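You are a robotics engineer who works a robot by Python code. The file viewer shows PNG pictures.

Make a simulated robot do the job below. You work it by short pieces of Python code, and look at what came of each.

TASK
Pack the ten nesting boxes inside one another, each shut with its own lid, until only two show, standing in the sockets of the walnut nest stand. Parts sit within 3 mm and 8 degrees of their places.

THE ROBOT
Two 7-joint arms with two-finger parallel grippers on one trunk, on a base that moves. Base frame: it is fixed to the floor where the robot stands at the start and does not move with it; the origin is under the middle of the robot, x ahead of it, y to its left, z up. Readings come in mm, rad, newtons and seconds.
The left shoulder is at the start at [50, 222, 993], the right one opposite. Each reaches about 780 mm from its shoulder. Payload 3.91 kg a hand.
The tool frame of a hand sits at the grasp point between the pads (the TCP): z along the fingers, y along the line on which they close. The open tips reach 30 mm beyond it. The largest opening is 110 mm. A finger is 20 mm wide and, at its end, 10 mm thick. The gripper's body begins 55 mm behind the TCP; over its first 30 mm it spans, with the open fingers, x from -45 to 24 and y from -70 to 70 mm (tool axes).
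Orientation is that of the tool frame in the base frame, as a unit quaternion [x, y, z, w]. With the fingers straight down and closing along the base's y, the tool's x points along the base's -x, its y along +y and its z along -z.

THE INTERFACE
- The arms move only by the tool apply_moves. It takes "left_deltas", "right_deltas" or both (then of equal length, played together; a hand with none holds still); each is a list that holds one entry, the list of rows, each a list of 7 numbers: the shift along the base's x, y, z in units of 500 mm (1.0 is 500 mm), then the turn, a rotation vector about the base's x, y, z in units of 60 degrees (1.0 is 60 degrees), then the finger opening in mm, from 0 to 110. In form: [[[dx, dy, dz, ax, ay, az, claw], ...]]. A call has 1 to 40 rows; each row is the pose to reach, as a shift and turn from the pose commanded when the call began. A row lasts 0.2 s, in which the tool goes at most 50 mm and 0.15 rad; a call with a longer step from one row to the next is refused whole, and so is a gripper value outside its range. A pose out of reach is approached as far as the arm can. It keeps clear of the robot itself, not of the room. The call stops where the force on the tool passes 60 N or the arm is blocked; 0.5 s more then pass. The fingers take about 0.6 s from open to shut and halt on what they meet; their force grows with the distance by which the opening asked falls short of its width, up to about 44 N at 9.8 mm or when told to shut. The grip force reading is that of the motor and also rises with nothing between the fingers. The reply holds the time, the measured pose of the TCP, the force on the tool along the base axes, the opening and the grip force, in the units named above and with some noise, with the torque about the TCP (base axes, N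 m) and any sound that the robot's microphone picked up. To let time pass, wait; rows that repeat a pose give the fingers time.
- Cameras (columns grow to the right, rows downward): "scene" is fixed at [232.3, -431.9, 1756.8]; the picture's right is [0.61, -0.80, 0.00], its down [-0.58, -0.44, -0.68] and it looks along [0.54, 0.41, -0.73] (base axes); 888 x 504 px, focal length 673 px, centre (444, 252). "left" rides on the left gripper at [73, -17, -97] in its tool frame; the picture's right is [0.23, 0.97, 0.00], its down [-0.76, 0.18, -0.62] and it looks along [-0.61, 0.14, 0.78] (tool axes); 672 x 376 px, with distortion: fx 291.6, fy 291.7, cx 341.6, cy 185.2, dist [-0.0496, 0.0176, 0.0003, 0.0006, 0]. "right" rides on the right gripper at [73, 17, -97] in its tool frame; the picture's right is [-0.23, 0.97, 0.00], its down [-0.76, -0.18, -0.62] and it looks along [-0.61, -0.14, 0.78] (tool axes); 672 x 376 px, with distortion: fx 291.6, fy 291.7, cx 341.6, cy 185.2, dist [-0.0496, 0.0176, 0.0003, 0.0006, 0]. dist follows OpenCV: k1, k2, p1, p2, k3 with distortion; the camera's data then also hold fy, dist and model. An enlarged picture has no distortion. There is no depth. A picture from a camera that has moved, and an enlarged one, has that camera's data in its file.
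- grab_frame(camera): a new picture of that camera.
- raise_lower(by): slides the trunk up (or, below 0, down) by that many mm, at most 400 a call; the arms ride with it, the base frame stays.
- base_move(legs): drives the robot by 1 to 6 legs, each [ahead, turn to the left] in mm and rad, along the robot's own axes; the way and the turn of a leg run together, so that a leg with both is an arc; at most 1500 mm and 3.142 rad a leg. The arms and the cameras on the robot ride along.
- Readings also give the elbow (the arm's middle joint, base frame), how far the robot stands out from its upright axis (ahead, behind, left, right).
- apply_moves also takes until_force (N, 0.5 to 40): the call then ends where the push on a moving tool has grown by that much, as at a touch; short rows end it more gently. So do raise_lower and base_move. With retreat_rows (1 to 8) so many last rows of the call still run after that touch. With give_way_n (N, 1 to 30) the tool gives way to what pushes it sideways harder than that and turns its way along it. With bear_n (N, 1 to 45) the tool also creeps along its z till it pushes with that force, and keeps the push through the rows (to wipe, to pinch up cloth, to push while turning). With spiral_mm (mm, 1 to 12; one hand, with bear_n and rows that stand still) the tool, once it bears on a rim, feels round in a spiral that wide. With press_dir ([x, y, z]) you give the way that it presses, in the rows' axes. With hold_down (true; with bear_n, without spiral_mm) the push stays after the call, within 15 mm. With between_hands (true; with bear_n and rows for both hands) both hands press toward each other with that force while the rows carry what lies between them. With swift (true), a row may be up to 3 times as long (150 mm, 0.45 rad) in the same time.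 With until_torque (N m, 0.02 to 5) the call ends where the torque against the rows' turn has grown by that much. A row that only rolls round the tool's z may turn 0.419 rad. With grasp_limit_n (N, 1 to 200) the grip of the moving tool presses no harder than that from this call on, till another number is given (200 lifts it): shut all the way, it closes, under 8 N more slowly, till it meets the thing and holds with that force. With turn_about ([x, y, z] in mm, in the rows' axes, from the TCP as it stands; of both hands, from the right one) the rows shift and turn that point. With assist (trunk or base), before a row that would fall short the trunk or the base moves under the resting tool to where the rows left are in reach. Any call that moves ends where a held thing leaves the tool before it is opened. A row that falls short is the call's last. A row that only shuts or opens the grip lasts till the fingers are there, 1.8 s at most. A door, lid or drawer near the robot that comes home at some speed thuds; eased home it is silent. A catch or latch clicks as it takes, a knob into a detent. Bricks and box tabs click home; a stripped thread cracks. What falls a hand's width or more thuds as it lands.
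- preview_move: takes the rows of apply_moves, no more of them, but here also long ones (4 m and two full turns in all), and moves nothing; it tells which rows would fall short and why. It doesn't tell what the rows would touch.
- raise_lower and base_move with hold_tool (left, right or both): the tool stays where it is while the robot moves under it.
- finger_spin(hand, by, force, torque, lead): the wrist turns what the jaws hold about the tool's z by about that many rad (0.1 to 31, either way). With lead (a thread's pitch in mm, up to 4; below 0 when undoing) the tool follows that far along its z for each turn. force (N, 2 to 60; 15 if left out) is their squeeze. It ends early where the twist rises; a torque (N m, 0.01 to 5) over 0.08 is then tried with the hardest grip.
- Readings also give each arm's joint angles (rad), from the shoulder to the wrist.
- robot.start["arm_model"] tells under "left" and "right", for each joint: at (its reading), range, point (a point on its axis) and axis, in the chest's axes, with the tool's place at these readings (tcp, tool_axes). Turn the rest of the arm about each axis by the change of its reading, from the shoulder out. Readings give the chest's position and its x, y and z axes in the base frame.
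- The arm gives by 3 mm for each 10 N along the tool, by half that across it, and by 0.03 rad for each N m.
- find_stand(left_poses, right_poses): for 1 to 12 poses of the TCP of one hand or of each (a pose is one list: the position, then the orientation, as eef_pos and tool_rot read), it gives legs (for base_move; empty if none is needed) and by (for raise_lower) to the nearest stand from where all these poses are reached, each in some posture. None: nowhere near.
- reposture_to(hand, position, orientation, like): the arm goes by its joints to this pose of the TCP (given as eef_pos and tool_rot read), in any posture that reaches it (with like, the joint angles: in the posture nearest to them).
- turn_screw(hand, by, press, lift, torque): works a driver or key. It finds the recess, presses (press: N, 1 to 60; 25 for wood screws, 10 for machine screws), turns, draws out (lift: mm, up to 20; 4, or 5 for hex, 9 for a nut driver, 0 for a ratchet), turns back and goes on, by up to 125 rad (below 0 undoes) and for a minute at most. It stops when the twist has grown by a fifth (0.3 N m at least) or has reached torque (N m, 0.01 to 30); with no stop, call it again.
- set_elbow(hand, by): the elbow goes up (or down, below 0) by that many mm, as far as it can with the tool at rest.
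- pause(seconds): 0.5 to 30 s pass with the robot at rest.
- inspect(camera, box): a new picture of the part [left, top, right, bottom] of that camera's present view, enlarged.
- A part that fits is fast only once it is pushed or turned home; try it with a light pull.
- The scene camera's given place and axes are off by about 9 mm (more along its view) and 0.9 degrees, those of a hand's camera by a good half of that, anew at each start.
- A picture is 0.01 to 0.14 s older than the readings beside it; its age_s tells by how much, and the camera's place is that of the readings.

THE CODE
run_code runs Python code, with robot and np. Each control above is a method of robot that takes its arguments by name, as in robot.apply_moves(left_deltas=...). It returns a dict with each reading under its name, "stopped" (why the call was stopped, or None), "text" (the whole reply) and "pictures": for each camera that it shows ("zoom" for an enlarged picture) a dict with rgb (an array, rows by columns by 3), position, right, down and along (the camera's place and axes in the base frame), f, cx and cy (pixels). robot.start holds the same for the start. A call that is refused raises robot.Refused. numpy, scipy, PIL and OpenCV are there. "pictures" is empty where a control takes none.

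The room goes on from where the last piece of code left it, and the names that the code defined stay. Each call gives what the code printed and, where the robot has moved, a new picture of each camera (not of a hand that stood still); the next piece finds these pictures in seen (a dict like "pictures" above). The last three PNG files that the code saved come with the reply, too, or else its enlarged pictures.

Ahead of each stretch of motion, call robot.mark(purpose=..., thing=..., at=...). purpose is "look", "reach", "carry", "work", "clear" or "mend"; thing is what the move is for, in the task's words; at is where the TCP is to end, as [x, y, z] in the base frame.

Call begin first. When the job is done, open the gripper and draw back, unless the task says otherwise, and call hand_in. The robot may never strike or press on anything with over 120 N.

Request:
begin()

```text
The code runs in /workdir/runs/start0.
time_s: 0.0
left_eef_pos: [434.5, 169.1, 1167.4]
left_tool_rot: [-0.001, 1.0, 0.0, 0.0]
left_force: [0.6, -0.4, -0.2]
left_ft_torque: [0.01, -0.01, -0.01]
left_opening: 110.1
left_grasp_force: 0.0
left_joint angles: [2.532, 0.354, -2.005, 1.007, -0.782, 2.011, -2.508]
left_elbow: [220.8, 308.7, 1223.3]
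right_eef_pos: [290.2, -180.1, 1125.8]
right_tool_rot: [-0.001, 1.0, -0.001, 0.0]
right_force: [-0.2, -0.6, -0.4]
right_ft_torque: [0.01, 0.0, 0.01]
right_opening: 110.1
right_grasp_force: 0.1
right_joint angles: [2.513, 0.756, -1.587, 1.759, -0.721, 2.011, -1.943]
right_elbow: [184.8, -411.8, 1177.9]
trunk travel left (down, up): [-235.0, 248.0]
robot x, y, heading: [1.2, 0.7, 0.003]
stands out: [482.0, 293.0, 381.0, 473.0]
chest position: [1.0, 0.2, 993.0]
chest axes: [[1.0, 0.0, 0.0], [0.0, 1.0, 0.0], [0.0, 0.0, 1.0]]
at 0 s; pictures: scene, right, left
```

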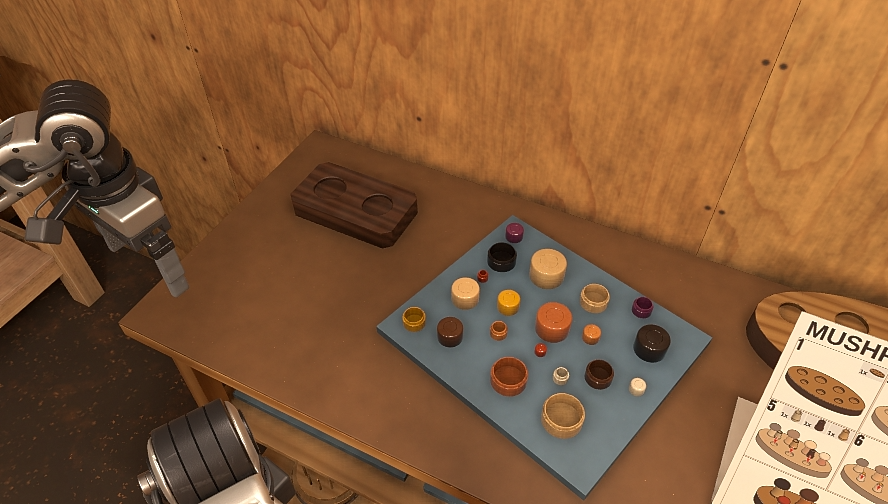

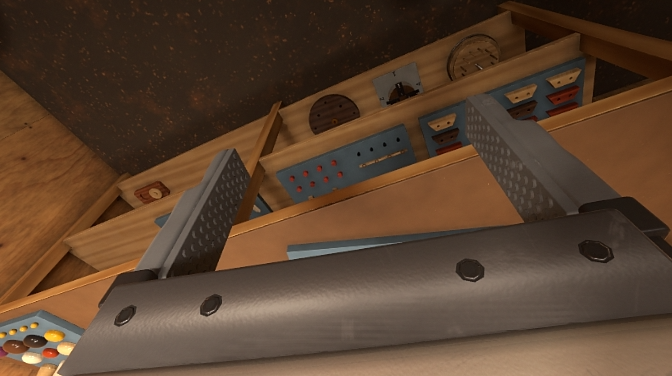

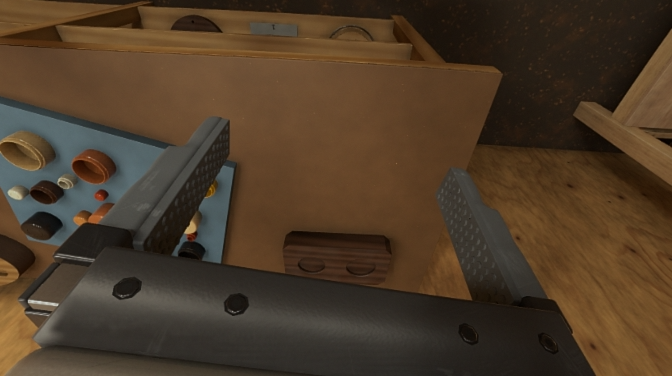

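```python
from PIL import Image
def show(p,name): Image.fromarray(p['rgb']).save(name)
for k,v in robot.start.items():
    if k!='pictures' and k!='text': print(k,v)
for k,p in robot.start['pictures'].items():
    print(k,{a:b for a,b in p.items() if a!='rgb'})
r=robot.inspect(camera='scene',box=[370,200,720,504]); z1=r['pictures']['zoom']; show(z1,'a.png')
print({a:b for a,b in z1.items() if a!='rgb'}, z1['rgb'].shape)
r=robot.inspect(camera='scene',box=[275,150,435,260]); z2=r['pictures']['zoom']; show(z2,'b.png')
r=robot.inspect(camera='scene',box=[690,280,888,504]); z3=r['pictures']['zoom']; show(z3,'c.png')
```

```text
stopped None
time_s 0.0
left_eef_pos [434.5, 169.1, 1167.4]
left_tool_rot [-0.001, 1.0, 0.0, 0.0]
left_force [0.6, -0.4, -0.2]
left_ft_torque [0.01, -0.01, -0.01]
left_opening 110.1
left_grasp_force 0.0
left_joint angles [2.532, 0.354, -2.005, 1.007, -0.782, 2.011, -2.508]
left_elbow [220.8, 308.7, 1223.3]
right_eef_pos [290.2, -180.1, 1125.8]
right_tool_rot [-0.001, 1.0, -0.001, 0.0]
right_force [-0.2, -0.6, -0.4]
right_ft_torque [0.01, 0.0, 0.01]
right_opening 110.1
right_grasp_force 0.1
right_joint angles [2.513, 0.756, -1.587, 1.759, -0.721, 2.011, -1.943]
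right_elbow [184.8, -411.8, 1177.9]
trunk travel left (down, up) [-235.0, 248.0]
robot x, y, heading [1.2, 0.7, 0.003]
stands out [482.0, 293.0, 381.0, 473.0]
chest position [1.0, 0.2, 993.0]
chest axes [[1.0, 0.0, 0.0], [0.0, 1.0, 0.0], [0.0, 0.0, 1.0]]
arm_model {'left': {'at': [2.53317, 0.3543, -2.00538, 1.00775, -0.78278, 2.00992, -2.50856], 'range': [[-1.15192, 2.96706], [-0.40143, 2.56563], [-2.56563, 2.56563], [0.03491, 2.51327], [-2.86234, 2.86234], [-2.00713, 2.00713], [-3.00197, 3.00197]], 'point': [[50.0, 157.8, 0.0], [50.0, 222.2, 0.0], [97.9, 253.2, 68.7], [220.0, 308.5, 229.4], [290.8, 274.2, 281.4], [433.8, 169.6, 364.8], [433.9, 169.5, 309.8]], 'axis': [[0.0, -1.0, 0.0], [-0.8206, 0.0, 0.5716], [-0.5361, -0.3469, -0.7696], [0.6608, 0.3949, -0.6383], [-0.7304, 0.5342, -0.4257], [0.5905, 0.8071, -0.0002], [-0.0003, 0.0005, 1.0]], 'slides': [False, False, False, False, False, False, False], 'tcp': [433.9, 169.5, 174.8], 'tool_axes': [[-1.0, -0.0014, -0.0003], [-0.0014, 1.0, -0.0005], [0.0003, -0.0005, -1.0]]}, 'right': {'at': [2.51293, 0.75643, -1.58685, 1.75982, -0.7203, 2.00992, -1.94238], 'range': [[-1.15192, 2.96706], [-0.40143, 2.56563], [-2.56563, 2.56563], [0.03491, 2.51327], [-2.86234, 2.86234], [-2.00713, 2.00713], [-3.00197, 3.00197]], 'point': [[50.0, -157.8, 0.0], [50.0, -222.2, 0.0], [88.2, -283.5, 52.5], [185.6, -412.0, 186.0], [225.9, -345.0, 238.8], [290.2, -179.8, 322.1], [290.3, -179.8, 267.1]], 'axis': [[0.0, -1.0, 0.0], [0.8088, 0.0, -0.5881], [0.4277, -0.6863, 0.5882], [-0.8022, 0.0116, 0.5969], [0.3287, 0.8432, 0.4253], [-0.9317, 0.3632, -0.0001], [0.0001, 0.0001, -1.0]], 'slides': [False, False, False, False, False, False, False], 'tcp': [290.3, -179.8, 132.1], 'tool_axes': [[-1.0, 0.0002, -0.0001], [0.0002, 1.0, 0.0001], [0.0001, 0.0001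, -1.0]]}}
scene {'position': array([ 232.3, -431.9, 1756.8]), 'right': array([ 0.6054, -0.796 ,  0.    ]), 'down': array([-0.5842, -0.4443, -0.6792]), 'along': array([ 0.5406,  0.4112, -0.7339]), 'f': 673.0, 'cx': 444.0, 'cy': 252.0, 'age_s': 0.04}
right {'position': array([ 217.3, -163. , 1221.4]), 'right': array([2.271e-01, 9.739e-01, 4.000e-04]), 'down': array([ 0.7622, -0.178 ,  0.6224]), 'along': array([ 0.6062, -0.1411, -0.7827]), 'f': 291.6, 'cx': 341.6, 'cy': 185.2, 'fy': 291.7, 'dist': array([-0.0496,  0.0176,  0.0003,  0.0006,  0.    ]), 'model': 'radial', 'age_s': 0.025}
left {'position': array([ 359.6,  152.8, 1264.5]), 'right': array([-2.283e-01,  9.735e-01,  8.000e-04]), 'down': array([0.7614, 0.1781, 0.6234]), 'along': array([ 0.6067,  0.143 , -0.7819]), 'f': 291.6, 'cx': 341.6, 'cy': 185.2, 'fy': 291.7, 'dist': array([-0.0496,  0.0176,  0.0003,  0.0006,  0.    ]), 'model': 'radial', 'age_s': 0.04}
{'position': array([ 232.3, -431.9, 1756.8]), 'right': array([ 0.6054, -0.796 ,  0.    ]), 'down': array([-0.5842, -0.4443, -0.6792]), 'along': array([ 0.5406,  0.4112, -0.7339]), 'f': 1115.8, 'cx': 276.6, 'cy': 86.2, 'age_s': 0.04} (504, 888, 3)
at 0 s; pictures: a.png, b.png, c.png
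```

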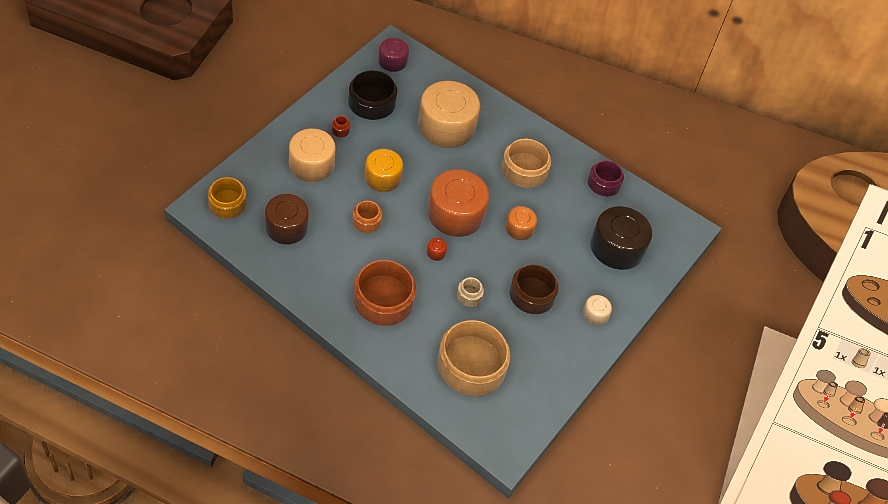

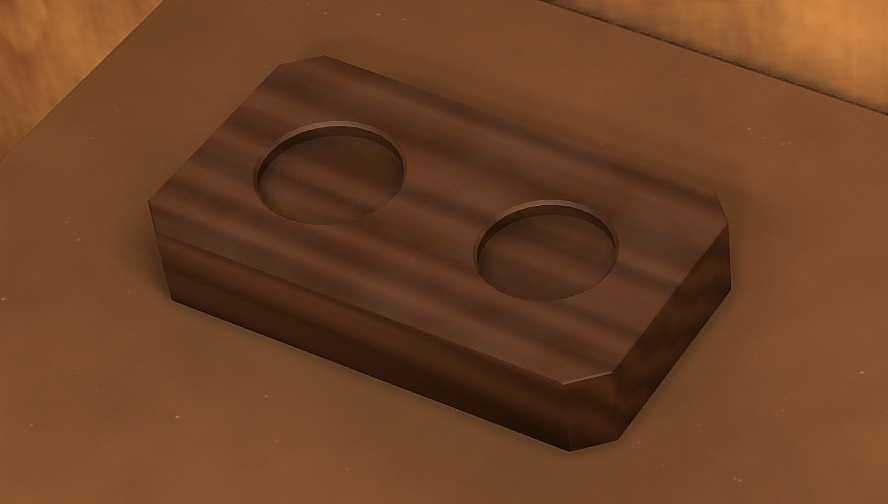

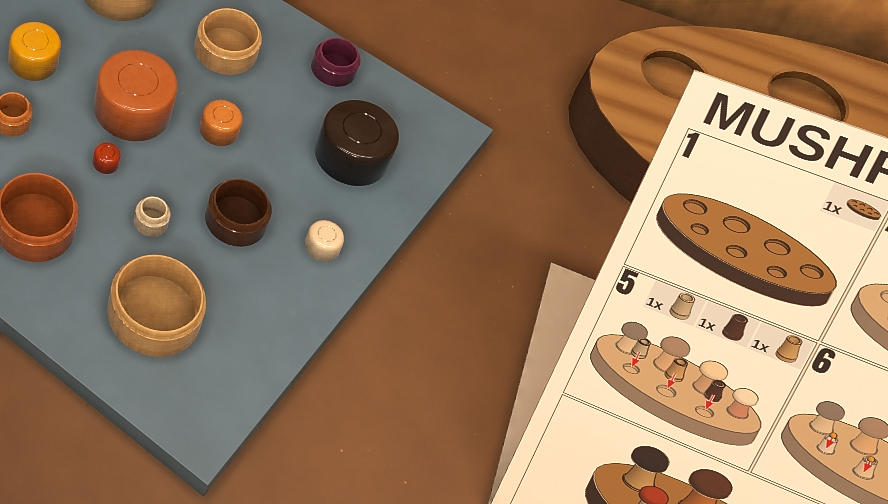

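```python
Z={}
def zoom(cam,box,name=None):
    r=robot.inspect(camera=cam,box=box); z=r['pictures']['zoom']
    if name: show(z,name)
    return z
Z['a']=zoom('scene',[440,215,620,317],'a.png')
Z['b']=zoom('scene',[390,265,570,367],'b.png')
Z['c']=zoom('scene',[480,340,660,442],'c.png')
Z['d']=zoom('scene',[520,270,700,372])
```

```text
at 0 s; pictures: a.png, b.png, c.png
```

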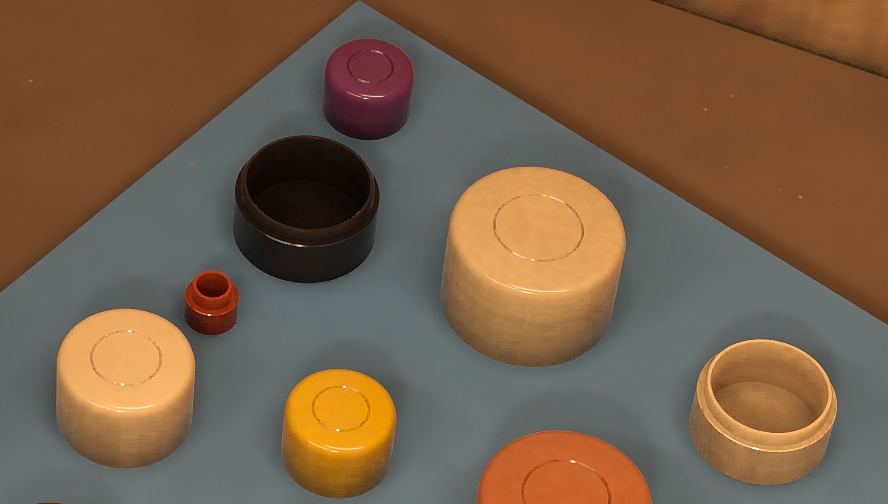

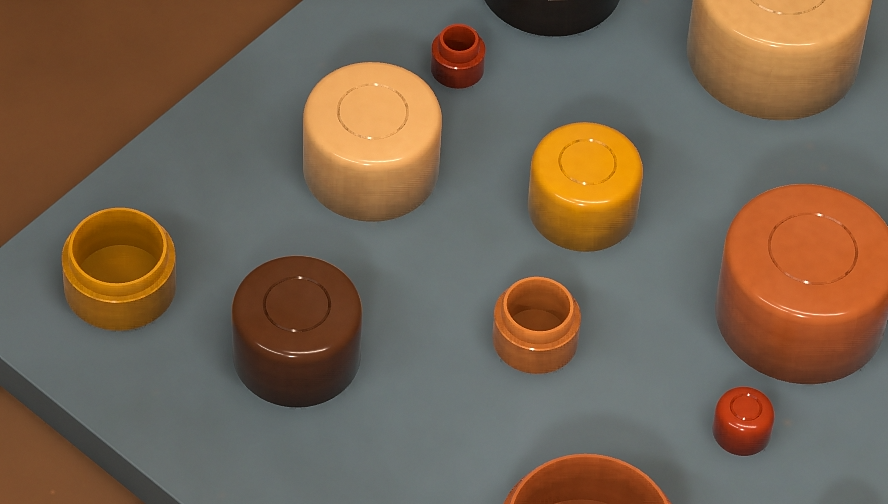

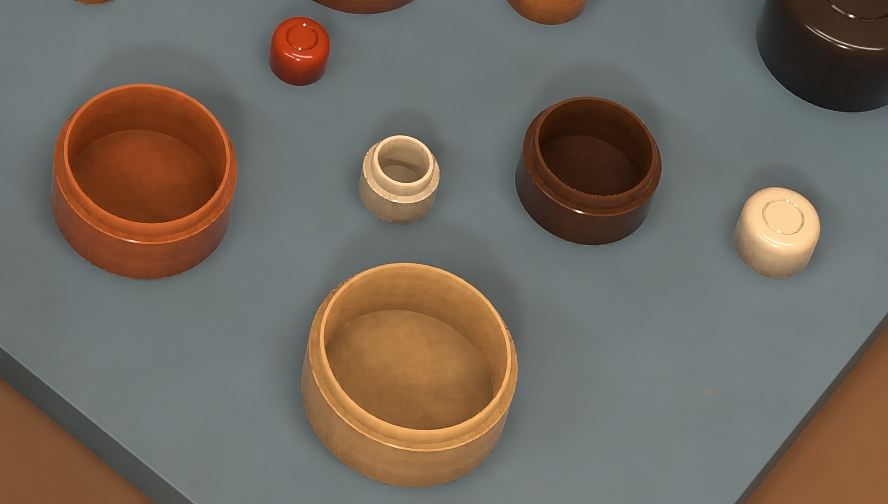

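```python
Z['l1']=zoom('left',[0,110,170,250],'a.png')
Z['l2']=zoom('left',[260,210,420,300],'b.png')
Z['l3']=zoom('left',[140,140,300,270],'c.png')
for k in Z: print(k,{a:b for a,b in Z[k].items() if a!='rgb'}, Z[k]['rgb'].shape)
```

```text
a {'position': array([ 232.3, -431.9, 1756.8]), 'right': array([ 0.6054, -0.796 ,  0.    ]), 'down': array([-0.5842, -0.4443, -0.6792]), 'along': array([ 0.5406,  0.4112, -0.7339]), 'f': 3320.4, 'cx': 19.7, 'cy': 182.9, 'age_s': 0.04} (504, 888, 3)
b {'position': array([ 232.3, -431.9, 1756.8]), 'right': array([ 0.6054, -0.796 ,  0.    ]), 'down': array([-0.5842, -0.4443, -0.6792]), 'along': array([ 0.5406,  0.4112, -0.7339]), 'f': 3320.4, 'cx': 266.4, 'cy': -63.7, 'age_s': 0.04} (504, 888, 3)
c {'position': array([ 232.3, -431.9, 1756.8]), 'right': array([ 0.6054, -0.796 ,  0.    ]), 'down': array([-0.5842, -0.4443, -0.6792]), 'along': array([ 0.5406,  0.4112, -0.7339]), 'f': 3320.4, 'cx': -177.6, 'cy': -433.7, 'age_s': 0.04} (504, 888, 3)
d {'position': array([ 232.3, -431.9, 1756.8]), 'right': array([ 0.6054, -0.796 ,  0.    ]), 'down': array([-0.5842, -0.4443, -0.6792]), 'along': array([ 0.5406,  0.4112, -0.7339]), 'f': 3320.4, 'cx': -374.9, 'cy': -88.4, 'age_s': 0.04} (504, 888, 3)
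l1 {'position': array([ 359.6,  152.8, 1264.5]), 'right': array([-2.283e-01,  9.735e-01,  8.000e-04]), 'down': array([0.7614, 0.1781, 0.6234]), 'along': array([ 0.6067,  0.143 , -0.7819]), 'f': 758.2, 'cx': 928.9, 'cy': 203.2, 'age_s': 0.04} (378, 672, 3)
l2 {'position': array([ 359.6,  152.8, 1264.5]), 'right': array([-2.283e-01,  9.735e-01,  8.000e-04]), 'down': array([0.7614, 0.1781, 0.6234]), 'along': array([ 0.6067,  0.143 , -0.7819]), 'f': 1207.3, 'cx': 342.9, 'cy': -103.0, 'age_s': 0.04} (378, 672, 3)
l3 {'position': array([ 359.6,  152.8, 1264.5]), 'right': array([-2.283e-01,  9.735e-01,  8.000e-04]), 'down': array([0.7614, 0.1781, 0.6234]), 'along': array([ 0.6067,  0.143 , -0.7819]), 'f': 827.5, 'cx': 688.3, 'cy': 131.3, 'age_s': 0.04} (378, 672, 3)
at 0 s; pictures: a.png, b.png, c.png
```

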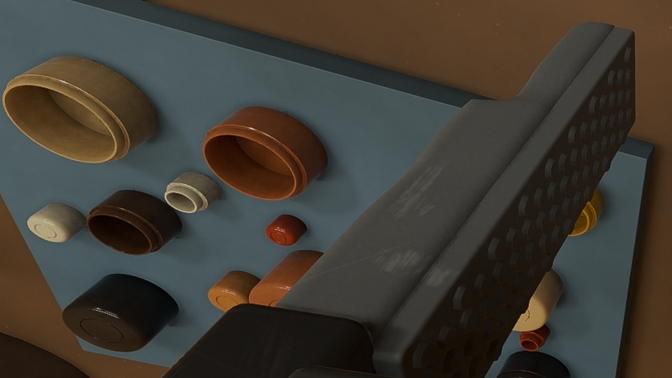

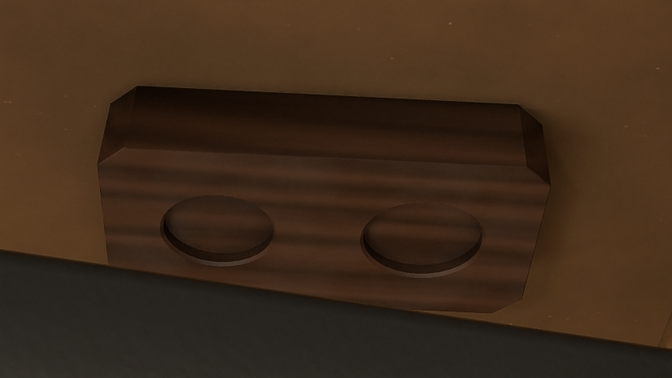

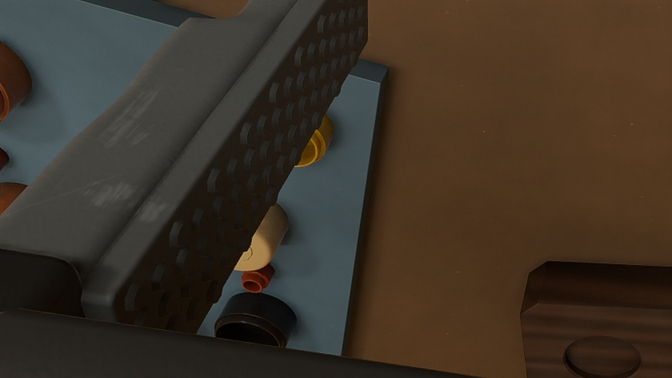

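```python
import cv2
from scipy.spatial.transform import Rotation as Rot
from scipy.optimize import least_squares
def ray(p,u,v):
    if 'dist' in p and p['dist'] is not None:
        K=np.array([[p['f'],0,p['cx']],[0,p.get('fy',p['f']),p['cy']],[0,0,1]])
        x,y=cv2.undistortPoints(np.array([[[u,v]]],float),K,np.array(p['dist']))[0,0]
    else:
        x=(u-p['cx'])/p['f']; y=(v-p['cy'])/p['f']
    d=x*np.array(p['right'])+y*np.array(p['down'])+np.array(p['along'])
    return np.array(p['position'],float),d/np.linalg.norm(d)
def tri(*rs):
    A=np.zeros((3,3));b=np.zeros(3)
    for o,d in rs:
        M=np.eye(3)-np.outer(d,d);A+=M;b+=M@o
    X=np.linalg.solve(A,b)
    return X,[np.linalg.norm(np.cross(X-o,d)) for o,d in rs]
def onz(p,u,v,z):
    o,d=ray(p,u,v); return o+d*(z-o[2])/d[2]
def proj(p,X):
    X=np.atleast_2d(X)-np.array(p['position'])
    z=X@np.array(p['along']); x=X@np.array(p['right'])/z; y=X@np.array(p['down'])/z
    if 'dist' in p and p['dist'] is not None:
        k1,k2,p1,p2,k3=p['dist']; r2=x*x+y*y; s=1+k1*r2+k2*r2*r2+k3*r2**3
        x,y=x*s+2*p1*x*y+p2*(r2+2*x*x), y*s+p1*(r2+2*y*y)+2*p2*x*y
    return np.stack([x*p['f']+p['cx'],y*p.get('fy',p['f'])+p['cy']],1)
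np.set_printoptions(precision=2,suppress=True,linewidth=160)
S0=robot.start['pictures']['scene'];L0=robot.start['pictures']['left'];R0=robot.start['pictures']['right']
print('oak rim',tri(ray(Z['c'],414,348),ray(Z['l1'],60,120)))
print('terra rim',tri(ray(Z['c'],146,155),ray(Z['l1'],250,167)))
print('cream rim',tri(ray(Z['c'],402,160),ray(Z['l1'],181,201)))
print('red lid',tri(ray(Z['c'],303,35),ray(Z['l1'],279,235)))
print('red body',tri(ray(Z['b'],459,38),ray(Z['l1'],530,344)))
print('sockL',tri(ray(z2,330,172),ray(Z['l2'],421,240)))
print('sockR',tri(ray(z2,546,250),ray(Z['l2'],217,231)))
print('mat corner',tri(ray(z1,165,212),ray(Z['l3'],381,83)))
print('table corner',tri(ray(S0,120,323),ray(L0,502,71)))
print('stand bottom corner',tri(ray(z2,570,451),ray(Z['l2'],137,86)))
print('stand top corner',tri(ray(z2,563,384),ray(Z['l2'],125,148)))
```

```text
oak rim (array([ 710.44, -277.14,  899.19]), [np.float64(10.767737102140872), np.float64(10.767737102140917)])
terra rim (array([ 719.37, -180.13,  900.08]), [np.float64(9.26114005508318), np.float64(9.261140055083274)])
cream rim (array([ 769.5 , -240.56,  890.28]), [np.float64(10.257844370338983), np.float64(10.257844370338837)])
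red lid (array([ 792.45, -192.05,  886.03]), [np.float64(10.988984869858498), np.float64(10.988984869858434)])
red body (array([861.39, -35.27, 890.6 ]), [np.float64(9.797698122625793), np.float64(9.797698122625851)])
sockL (array([859.23, 314.36, 898.51]), [np.float64(7.447689544050136), np.float64(7.447689544050248)])
sockR (array([876.7 , 212.08, 898.49]), [np.float64(8.06055903426177), np.float64(8.060559034262164)])
mat corner (array([676.33,  44.37, 874.05]), [np.float64(6.612649291611385), np.float64(6.612649291611675)])
table corner (array([430.45, 381.91, 880.71]), [np.float64(5.82325340585691), np.float64(5.82325340585694)])
stand bottom corner (array([824.25, 159.08, 858.66]), [np.float64(8.15500425475115), np.float64(8.15500425475113)])
stand top corner (array([824.23, 158.68, 897.46]), [np.float64(7.762463304853367), np.float64(7.762463304853171)])
at 0 s; pictures: none, as the robot has not moved
```

```python
def topview(p,z,x0,x1,y0,y1,s=1.0,grid=100):
    xs=np.arange(x1,x0,-s); ys=np.arange(y1,y0,-s)
    Y,X=np.meshgrid(ys,xs)
    P=np.stack([X.ravel(),Y.ravel(),np.full(X.size,z)],1)
    uv=proj(p,P).astype(np.float32)
    dep=(P-np.array(p['position']))@np.array(p['along'])
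    uv[dep<10]=-1
    im=cv2.remap(p['rgb'],uv[:,0].reshape(X.shape),uv[:,1].reshape(X.shape),cv2.INTER_LINEAR)
    if grid:
      for x in range(int(np.ceil(x0/grid)*grid),int(x1),grid):
        r=int((x1-x)/s); cv2.line(im,(0,r),(im.shape[1],r),(0,255,0),1); cv2.putText(im,str(x),(2,r-2),0,0.4,(255,255,255))
      for y in range(int(np.ceil(y0/grid)*grid),int(y1),grid):
        c=int((y1-y)/s); cv2.line(im,(c,0),(c,im.shape[0]),(0,255,0),1); cv2.putText(im,str(y),(c+2,12),0,0.4,(255,255,255))
    return im
Image.fromarray(topview(S0,865,200,1200,-700,600,1.3)).save('a.png')
Image.fromarray(topview(L0,865,200,1200,-700,600,1.3)).save('b.png')
Image.fromarray(topview(R0,865,200,1200,-900,400,1.3)).save('c.png')
```

```text
at 0 s; pictures: a.png, b.png, c.png
```

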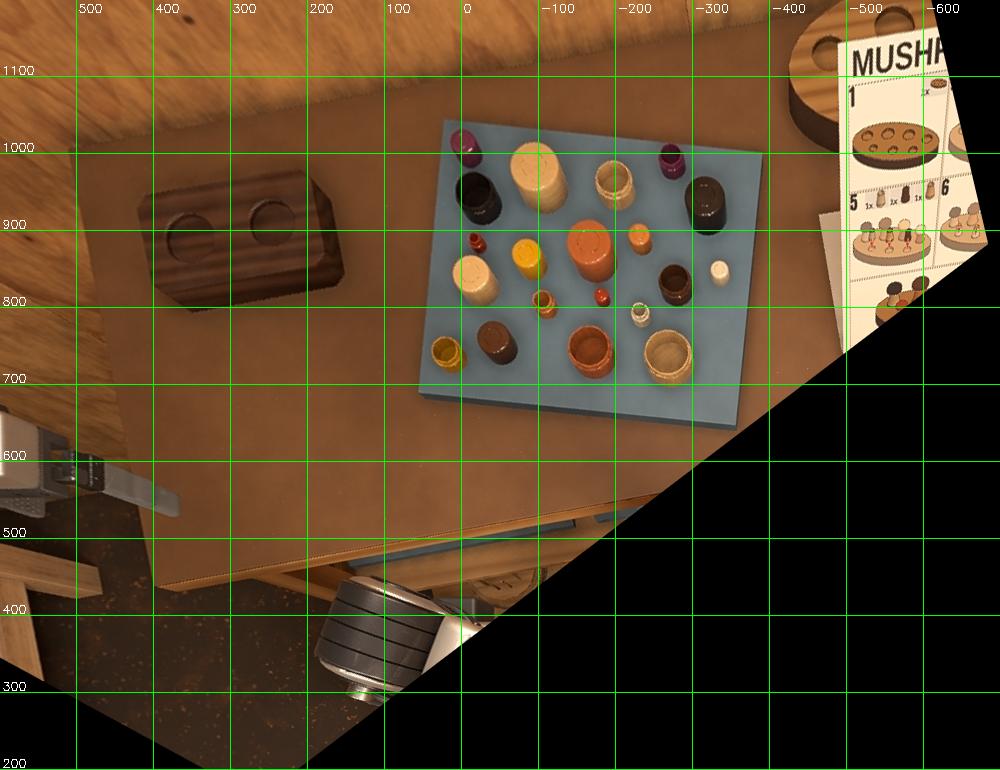

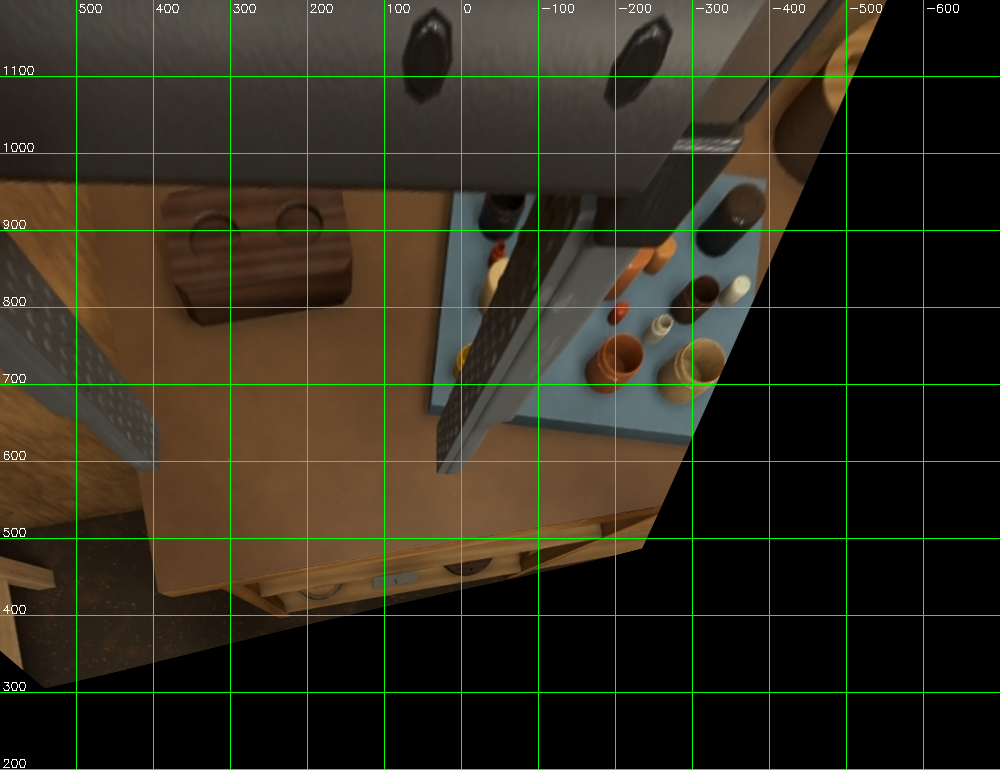

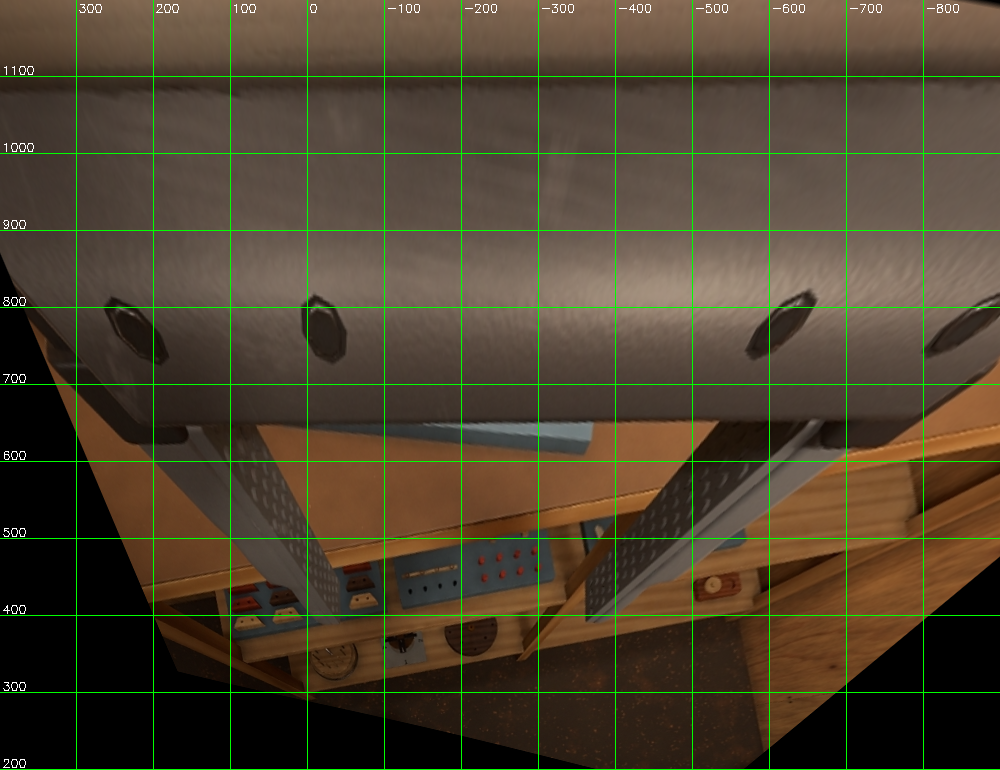

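```python
def toolR(yaw,tilt):
    # yaw (deg) about base z; tilt (deg): fingers lean forward (away from the robot)
    return Rot.from_euler('z',yaw,degrees=True)*Rot.from_euler('y',-tilt,degrees=True)*Rot.from_quat([0,1,0,0])
print(toolR(0,30).as_matrix())
def pose(p,yaw,tilt): return [float(a) for a in p]+[float(a) for a in toolR(yaw,tilt).as_quat()]
for nm,p in dict(purplelid=[985,-20,905],sockL=[859,314,950],oak=[710,-277,930],blackbody=[920,-35,930]).items():
    for tilt in (0,15,30,45):
        r=robot.find_stand(left_poses=[pose(p,10,tilt)])
        print(nm,tilt,r['text'] if r else r)
```

```text
[[-0.87  0.    0.5 ]
 [ 0.    1.    0.  ]
 [-0.5   0.   -0.87]]
purplelid 0 legs: [[0.0, -0.321], [237.2, 0.0], [0.0, -0.726]]
by: 100.0
purplelid 15 legs: [[0.0, -0.321], [237.2, 0.0], [0.0, -0.726]]
by: 100.0
purplelid 30 legs: [[225.0, 0.0], [0.0, -1.047]]
by: 0.0
purplelid 45 legs: [[0.0, -0.588], [270.4, 0.0], [0.0, 0.065]]
by: 0.0
sockL 0 legs: [[225.0, 0.0], [0.0, -0.524]]
by: 100.0
sockL 15 legs: [[225.0, 0.0], [0.0, -0.524]]
by: 0.0
sockL 30 legs: [[225.0, 0.0], [0.0, -0.262]]
by: 0.0
sockL 45 legs: [[225.0, 0.0]]
by: 0.0
oak 0 legs: [[0.0, -1.03], [437.3, 0.0], [0.0, 1.03]]
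by: 0.0
oak 15 legs: [[0.0, -0.927], [375.0, 0.0], [0.0, 0.927]]
by: 0.0
oak 30 legs: [[0.0, -0.785], [318.2, 0.0], [0.0, 0.785]]
by: 0.0
oak 45 legs: [[0.0, -0.785], [318.2, 0.0], [0.0, 0.785]]
by: 0.0
blackbody 0 legs: [[0.0, -0.321], [237.2, 0.0], [0.0, -0.726]]
by: 100.0
blackbody 15 legs: [[225.0, 0.0], [0.0, -1.047]]
by: 0.0
blackbody 30 legs: [[0.0, -0.588], [270.4, 0.0], [0.0, 0.065]]
by: 0.0
blackbody 45 legs: [[0.0, -0.785], [318.2, 0.0], [0.0, 0.524]]
by: 0.0
at 0 s; pictures: scene
```

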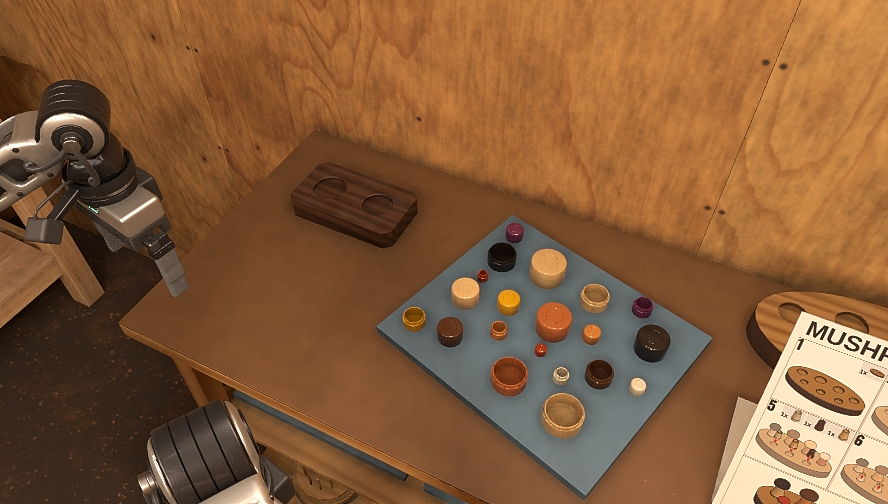

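```python
names=['red','cream','orange','purple','yellow','brown','beech','black','terra','oak']
pixB=dict(red=(482.5,276),cream=(561,376),orange=(498.5,331),purple=(642.5,308),yellow=(414,319.5),brown=(599,374.5),beech=(595,298.5),black=(502,257.5),terra=(509,376.5),oak=(563,416))
pixL=dict(red=(540.5,350.5),cream=(637.5,387),orange=(591.5,334.5),purple=(514.5,233),yellow=(508.7,302.7),brown=(450,332),beech=(465.5,293.5),black=(652,343.5),terra=(553.5,322.5),oak=(548,269))
SZ={}
for kind,pp in (('B',pixB),('L',pixL)):
    for n,(u,v) in pp.items():
        u=int(u);v=int(v)
        SZ[kind+n]=zoom('scene',[u-74,v-42,u+74,v+42])
SZ['stand']=zoom('scene',[280,160,428,244])
def crop(p,c,h,s=1):
    M=np.array([[s,0,-(c[0]-h)*s],[0,s,-(c[1]-h)*s]],float)
    return cv2.warpAffine(p['rgb'],M,(int(2*h*s),int(2*h*s)),flags=cv2.INTER_CUBIC)
def gam(im,g=0.7): return (255*(im/255.)**g).astype(np.uint8)
for kind,fn in (('B','a.png'),('L','b.png')):
    t=[cv2.resize(crop(SZ[kind+n],(446,254),60+10*i,2),(360,360)) for i,n in enumerate(names)]
    Image.fromarray(gam(np.vstack([np.hstack(t[:5]),np.hstack(t[5:])]))).save(fn)
for i in range(4):
    r=robot.grab_frame(camera='left'); p=r['pictures']['left']; print(p['position'],np.array(p['along'])*1000,r.get('left_eef_pos'),r.get('left_tool_rot'))
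print(r['text'])
```

```text
[ 359.6  152.8 1264.5] [ 606.7  143.  -781.9] None None
[ 359.6  152.8 1264.5] [ 606.7  143.  -781.9] None None
[ 359.6  152.8 1264.5] [ 606.7  143.  -781.9] None None
[ 359.6  152.8 1264.5] [ 606.7  143.  -781.9] None None
taken
at 0 s; pictures: a.png, b.png
```

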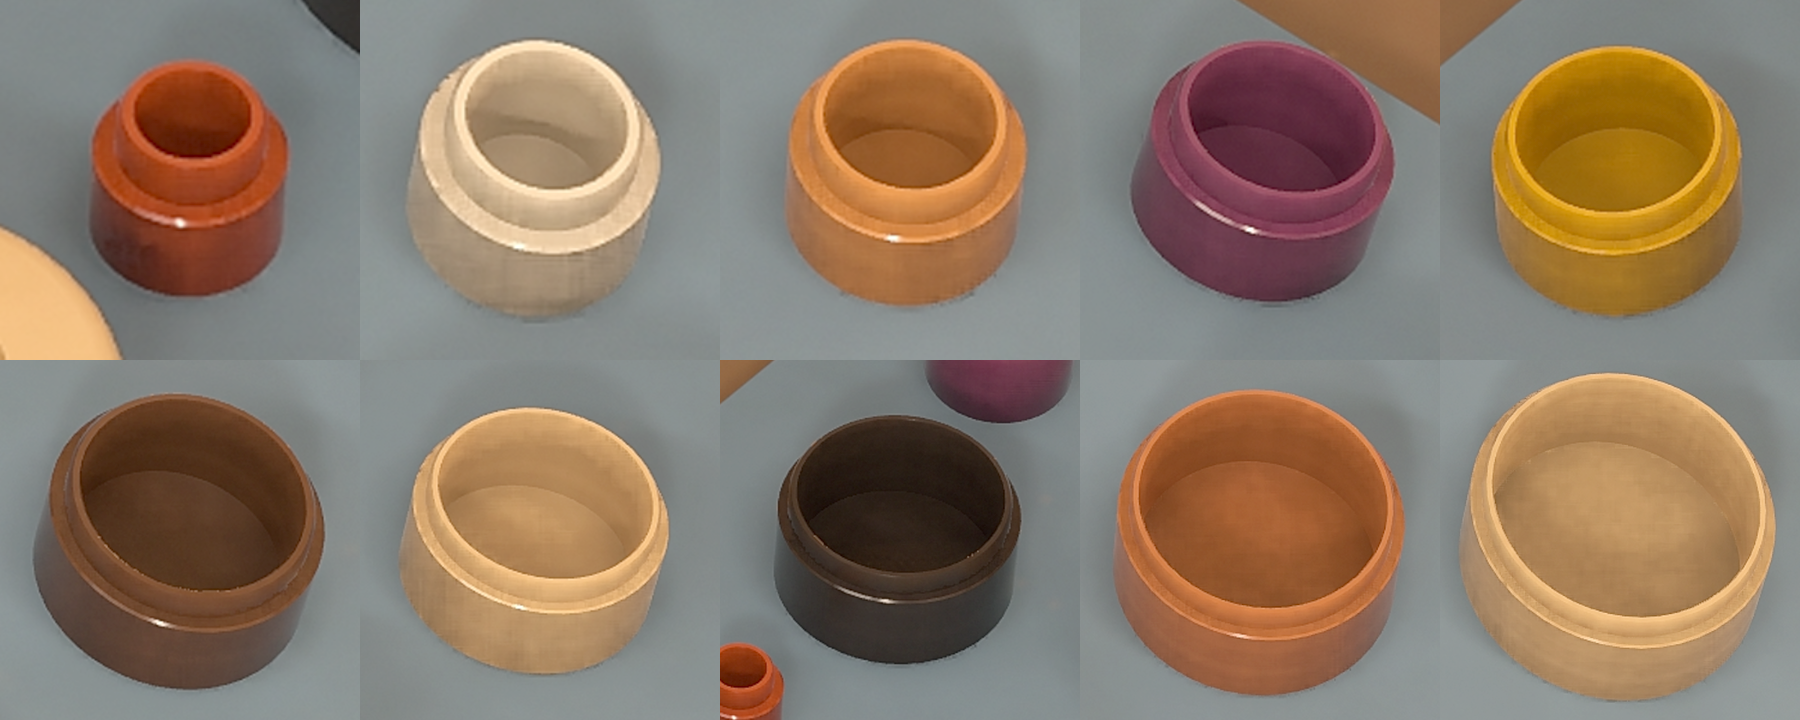

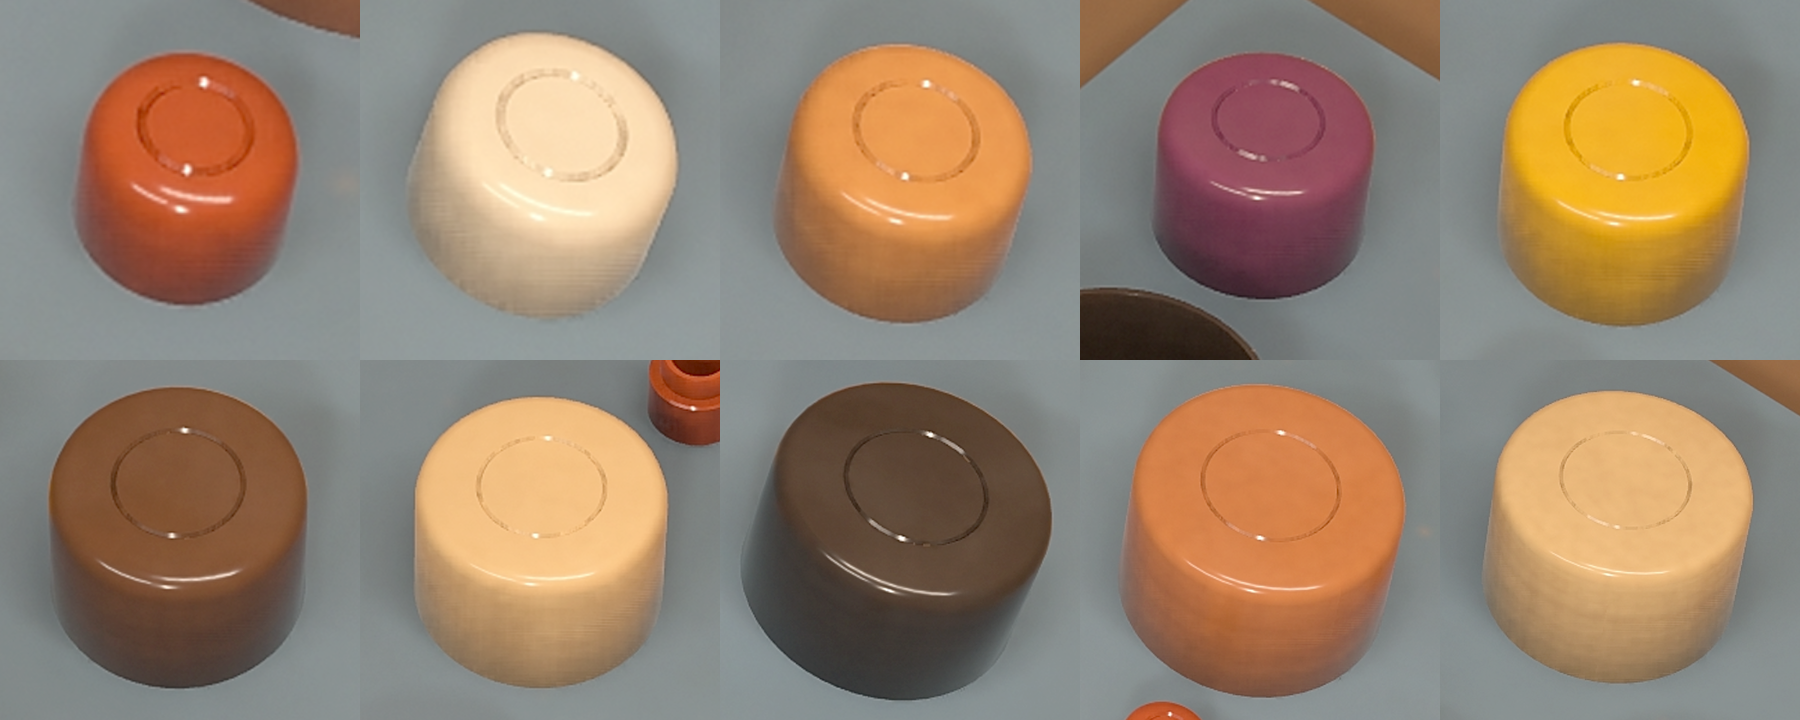

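```python
from scipy.ndimage import map_coordinates, gaussian_filter1d, gaussian_filter
def frame_of(ax):
    ax=np.array(ax,float); ax/=np.linalg.norm(ax)
    e1=np.array([1.,0,0])-ax*ax[0]; e1/=np.linalg.norm(e1)
    return np.stack([e1,np.cross(ax,e1),ax],1)
def arc(r,z,th): 
    return np.stack([r*np.cos(th),r*np.sin(th),np.zeros_like(th)+z],1), np.stack([-np.sin(th),np.cos(th),0*th],1)
def contour(kind,d,pos,C,ax=(0,0,1),parts=None):
    F=frame_of(ax); c=F.T@(np.array(C)-pos)
    a0=np.arctan2(c[1],c[0]); rho=np.hypot(c[0],c[1]); R=d['R']
    da=np.arccos(np.clip(R/rho,0,0.98))
    out={}
    def sides(z0,z1,n=8):
        zz=np.linspace(z0,z1,n);P=[];T=[]
        for s in(-1,1):
            P.append(np.stack([R*np.cos(a0+s*da)+0*zz,R*np.sin(a0+s*da)+0*zz,zz],1));T.append(np.tile([0,0,1.*s],(n,1)))
        return np.vstack(P),np.vstack(T)
    full=a0+np.linspace(-np.pi,np.pi,48,endpoint=False)
    if kind=='L':
        out['bot']=arc(R,0.2,a0+np.linspace(-da,da,24)*0.95)
        f=d.get('f',3.0); out['side']=sides(1.5,d['H']-f-0.5)
        th=a0+np.pi+np.linspace(-1,1,30)*(np.pi-da)*0.95
        P,T=arc(R-f,d['H']-f,th); er=np.stack([np.cos(th),np.sin(th),0*th],1)
        v=c-P; vr=(v*er).sum(1); ph=np.arctan2(v[:,2],vr)-np.arccos(f/np.hypot(vr,v[:,2]))
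        ph=np.clip(ph,0,np.pi/2)
        out['top']=(P+f*(er*np.cos(ph)[:,None]+np.outer(np.sin(ph),[0,0,1])),T)
        out['ring']=arc(R*d.get('k',0.5),d['H'],full)
        parts=parts or ['bot','side','top']
    elif kind=='B':
        out['bot']=arc(R,0.4,a0+np.linspace(-da,da,24)*0.95)
        out['side']=sides(1.5,d['Hs']-1.5)
        out['rimo']=arc(d['Rn'],d['H'],a0+np.pi+np.linspace(-0.8,0.8,14))
        out['rimi']=arc(d['Ri'],d['H'],full)
        out['sh']=arc(R-0.15,d['Hs']-0.15,a0+np.linspace(-da,da,24))
        out['floor']=arc(d['Ri'],d.get('t',3),a0+np.pi+np.linspace(-0.6,0.6,14))
        out['neckb']=arc(d['Rn'],d['Hs'],a0+np.linspace(-1,1,14))
        parts=parts or ['bot','side','rimo','rimi']
    elif kind=='C':
        out['c']=arc(R,0,full); parts=['c']
    P=np.vstack([out[k][0] for k in parts]);T=np.vstack([out[k][1] for k in parts])
    lab=sum([[k]*len(out[k][0]) for k in parts],[])
    return P@F.T+pos,T@F.T,np.array(lab)
def normals(cam,P,T):
    a=proj(cam,P);b=proj(cam,P+0.01*T);t=b-a;t/=np.linalg.norm(t,axis=1)[:,None]
    return a,np.stack([-t[:,1],t[:,0]],1)
def prep(p):
    if '_g' not in p:
        g=(p['rgb'].astype(np.float32)/255)**0.7*255
        p['_g']=cv2.GaussianBlur(g,(0,0),0.7)
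    return p['_g']
def edges(p,a,n,w,sig=1.0):
    g=prep(p); s=np.arange(-w-3,w+3.01,0.5); t=np.stack([n[:,1],-n[:,0]],1)
    prof=0
    for k in(-1.5,0,1.5):
        q=a[:,None,:]+s[None,:,None]*n[:,None,:]+k*t[:,None,:]-0.5*p.get('half',1)
        prof=prof+np.stack([map_coordinates(g[...,c],[q[...,1],q[...,0]],order=1,mode='nearest') for c in range(3)],-1)/3
    dg=np.linalg.norm(gaussian_filter1d(prof,sig*2,axis=1,order=1),axis=2)*2
    dgw=dg*np.exp(-0.5*(s/(w*1.2))**2); dgw[:,np.abs(s)>w]=0
    i=np.clip(dgw.argmax(1),1,len(s)-2); r=np.arange(len(a))
    y0,y1,y2=dg[r,i-1],dg[r,i],dg[r,i+1]
    off=np.clip(0.5*(y0-y2)/np.minimum(y0-2*y1+y2,-1e-6),-1,1)*0.5
    e=a+(s[i]+off)[:,None]*n
    h,wd=g.shape[:2]
    ok=(y1>1.5)&(e[:,0]>3)&(e[:,0]<wd-3)&(e[:,1]>3)&(e[:,1]<h-3)
    return e,ok,y1
def fit(p,fn,x0,ws=(12,8,5,3,2),prior=None,mask=None):
    x=np.array(x0,float)
    for w in ws:
        P,T,lab=fn(x); a,n=normals(p,P,T); e,ok,st=edges(p,a,n,w)
        if mask is not None: ok&=mask(P,a,lab)
        def res(y):
            r=((proj(p,fn(y)[0])-e)*n).sum(1)[ok]
            return r if prior is None else np.r_[r,(y-np.array(x0))/np.array(prior)]
        s=least_squares(res,x,loss='cauchy',f_scale=max(0.5,w/5)); x=s.x
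    r=((proj(p,fn(x)[0])-e)*n).sum(1)
    return x,dict(e=e,n=n,ok=ok,r=r,lab=lab,mad=np.median(np.abs(r[ok])) if ok.any() else 99,a=proj(p,fn(x)[0]))
def overlay(p,pts,size=360,pts2=None,pad=1.25):
    c=(pts.min(0)+pts.max(0))/2;h=(pts.max(0)-pts.min(0)).max()/2*pad;s=size/2/h
    M=np.array([[s,0,-(c[0]-h)*s],[0,s,-(c[1]-h)*s]],float)
    im=gam(cv2.warpAffine(p['rgb'],M,(size,size),flags=cv2.INTER_CUBIC))
    for q,col in((pts,(0,255,0)),(pts2,(0,0,255))):
        if q is None: continue
        for u in ((q-0.5*p.get('half',1))-(c-h))*s: cv2.circle(im,(int(round(u[0])),int(round(u[1]))),1,col,-1)
    return im
def sheet(ims,fn,cols=5):
    ims=list(ims)
    while len(ims)%cols: ims.append(np.zeros_like(ims[0]))
    Image.fromarray(np.vstack([np.hstack(ims[i:i+cols]) for i in range(0,len(ims),cols)])).save(fn)
ZM=872.
OB={};SF={}
imsB=[];imsL=[]
for i,n in enumerate(names):
    R=9.5+2.4*i
    p=SZ['L'+n]; H=18+3*i; c=onz(S0,*(np.array(pixL[n])+0.3),ZM+H/2)
    fn=lambda x: contour('L',dict(R=x[2],H=x[3],f=x[4]),np.array([x[0],x[1],ZM]),p['position'])
    x,o=fit(p,fn,[c[0],c[1],R,H,3],ws=(15,12,8,5,3,2),prior=[99,99,99,99,1]); SF['L'+n]=o
    OB['L'+n]=dict(pos=np.array([x[0],x[1],ZM]),R=x[2],H=x[3],f=x[4]); print('L',n,x,round(o['mad'],2))
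    imsL.append(overlay(p,o['a'],pts2=proj(p,contour('L',OB['L'+n],OB['L'+n]['pos'],p['position'],parts=['ring'])[0])))
    p=SZ['B'+n]; H=17+1.5*i; R=x[2]; c=onz(S0,*(np.array(pixB[n])+0.3),ZM+H/2-1)
    fn=lambda x: contour('B',dict(R=x[2],H=x[3],Hs=x[3]-5,Rn=x[2]-x[4],Ri=x[2]-x[5]),np.array([x[0],x[1],ZM]),p['position'])
    x,o=fit(p,fn,[c[0],c[1],R,H,2.7,3.9],ws=(15,12,8,5),prior=[99,99,.1,99,.01,.01])
    x,o=fit(p,fn,x,ws=(3,2,2),prior=[99,99,9,99,1,1]); SF['B'+n]=o
    OB['B'+n]=dict(pos=np.array([x[0],x[1],ZM]),R=x[2],H=x[3],Hs=x[3]-5,Rn=x[2]-x[4],Ri=x[2]-x[5]); print('B',n,x,round(o['mad'],2))
    imsB.append(overlay(p,o['a'],pts2=proj(p,contour('B',OB['B'+n],OB['B'+n]['pos'],p['position'],parts=['sh','floor','neckb'])[0])))
sheet(imsB,'a.png');sheet(imsL,'b.png')
```

```text
L red [ 804.16 -187.35    9.07   14.35    3.35] 0.08
B red [873.92 -27.84   9.16  16.62   2.64   3.52] 0.13
L cream [ 834.65 -337.93   11.6    18.49    6.13] 0.16
B cream [ 781.73 -236.95   11.59   17.51    2.52    3.71] 0.11
L orange [ 876.79 -236.71   13.66   20.03    3.17] 0.12
B orange [ 794.28 -114.62   13.82   18.93    2.44    3.59] 0.1
L purple [991.25 -15.78  15.94  22.66   2.93] 0.06
B purple [ 976.25 -277.16   16.11   20.28    2.51    3.55] 0.13
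L yellow [848.99 -96.92  18.34  25.5    3.53] 0.16
B yellow [729.32   6.93  18.48  21.44   2.55   3.59] 0.18
L brown [742.25 -56.37  20.59  28.01   3.17] 0.11
B brown [ 817.97 -282.08   20.71   23.61    3.07    3.11] 0.19
L beech [819.9  -29.77  23.17  32.05   5.79] 0.15
B beech [ 944.32 -205.27   23.22   23.69    2.47    3.7 ] 0.14
L black [ 913.87 -321.34   25.22   33.64    3.38] 0.11
B black [927.07 -31.34  25.32  25.49   2.53   3.44] 0.25
L terra [ 855.16 -178.25   27.62   36.46    3.55] 0.15
B terra [ 731.12 -175.89   27.66   26.46    2.41    3.58] 0.14
L oak [ 946.72 -112.08   30.09   39.88    4.84] 0.19
B oak [ 723.01 -273.96   30.07   27.39    2.47    3.71] 0.14
at 0 s; pictures: a.png, b.png
```

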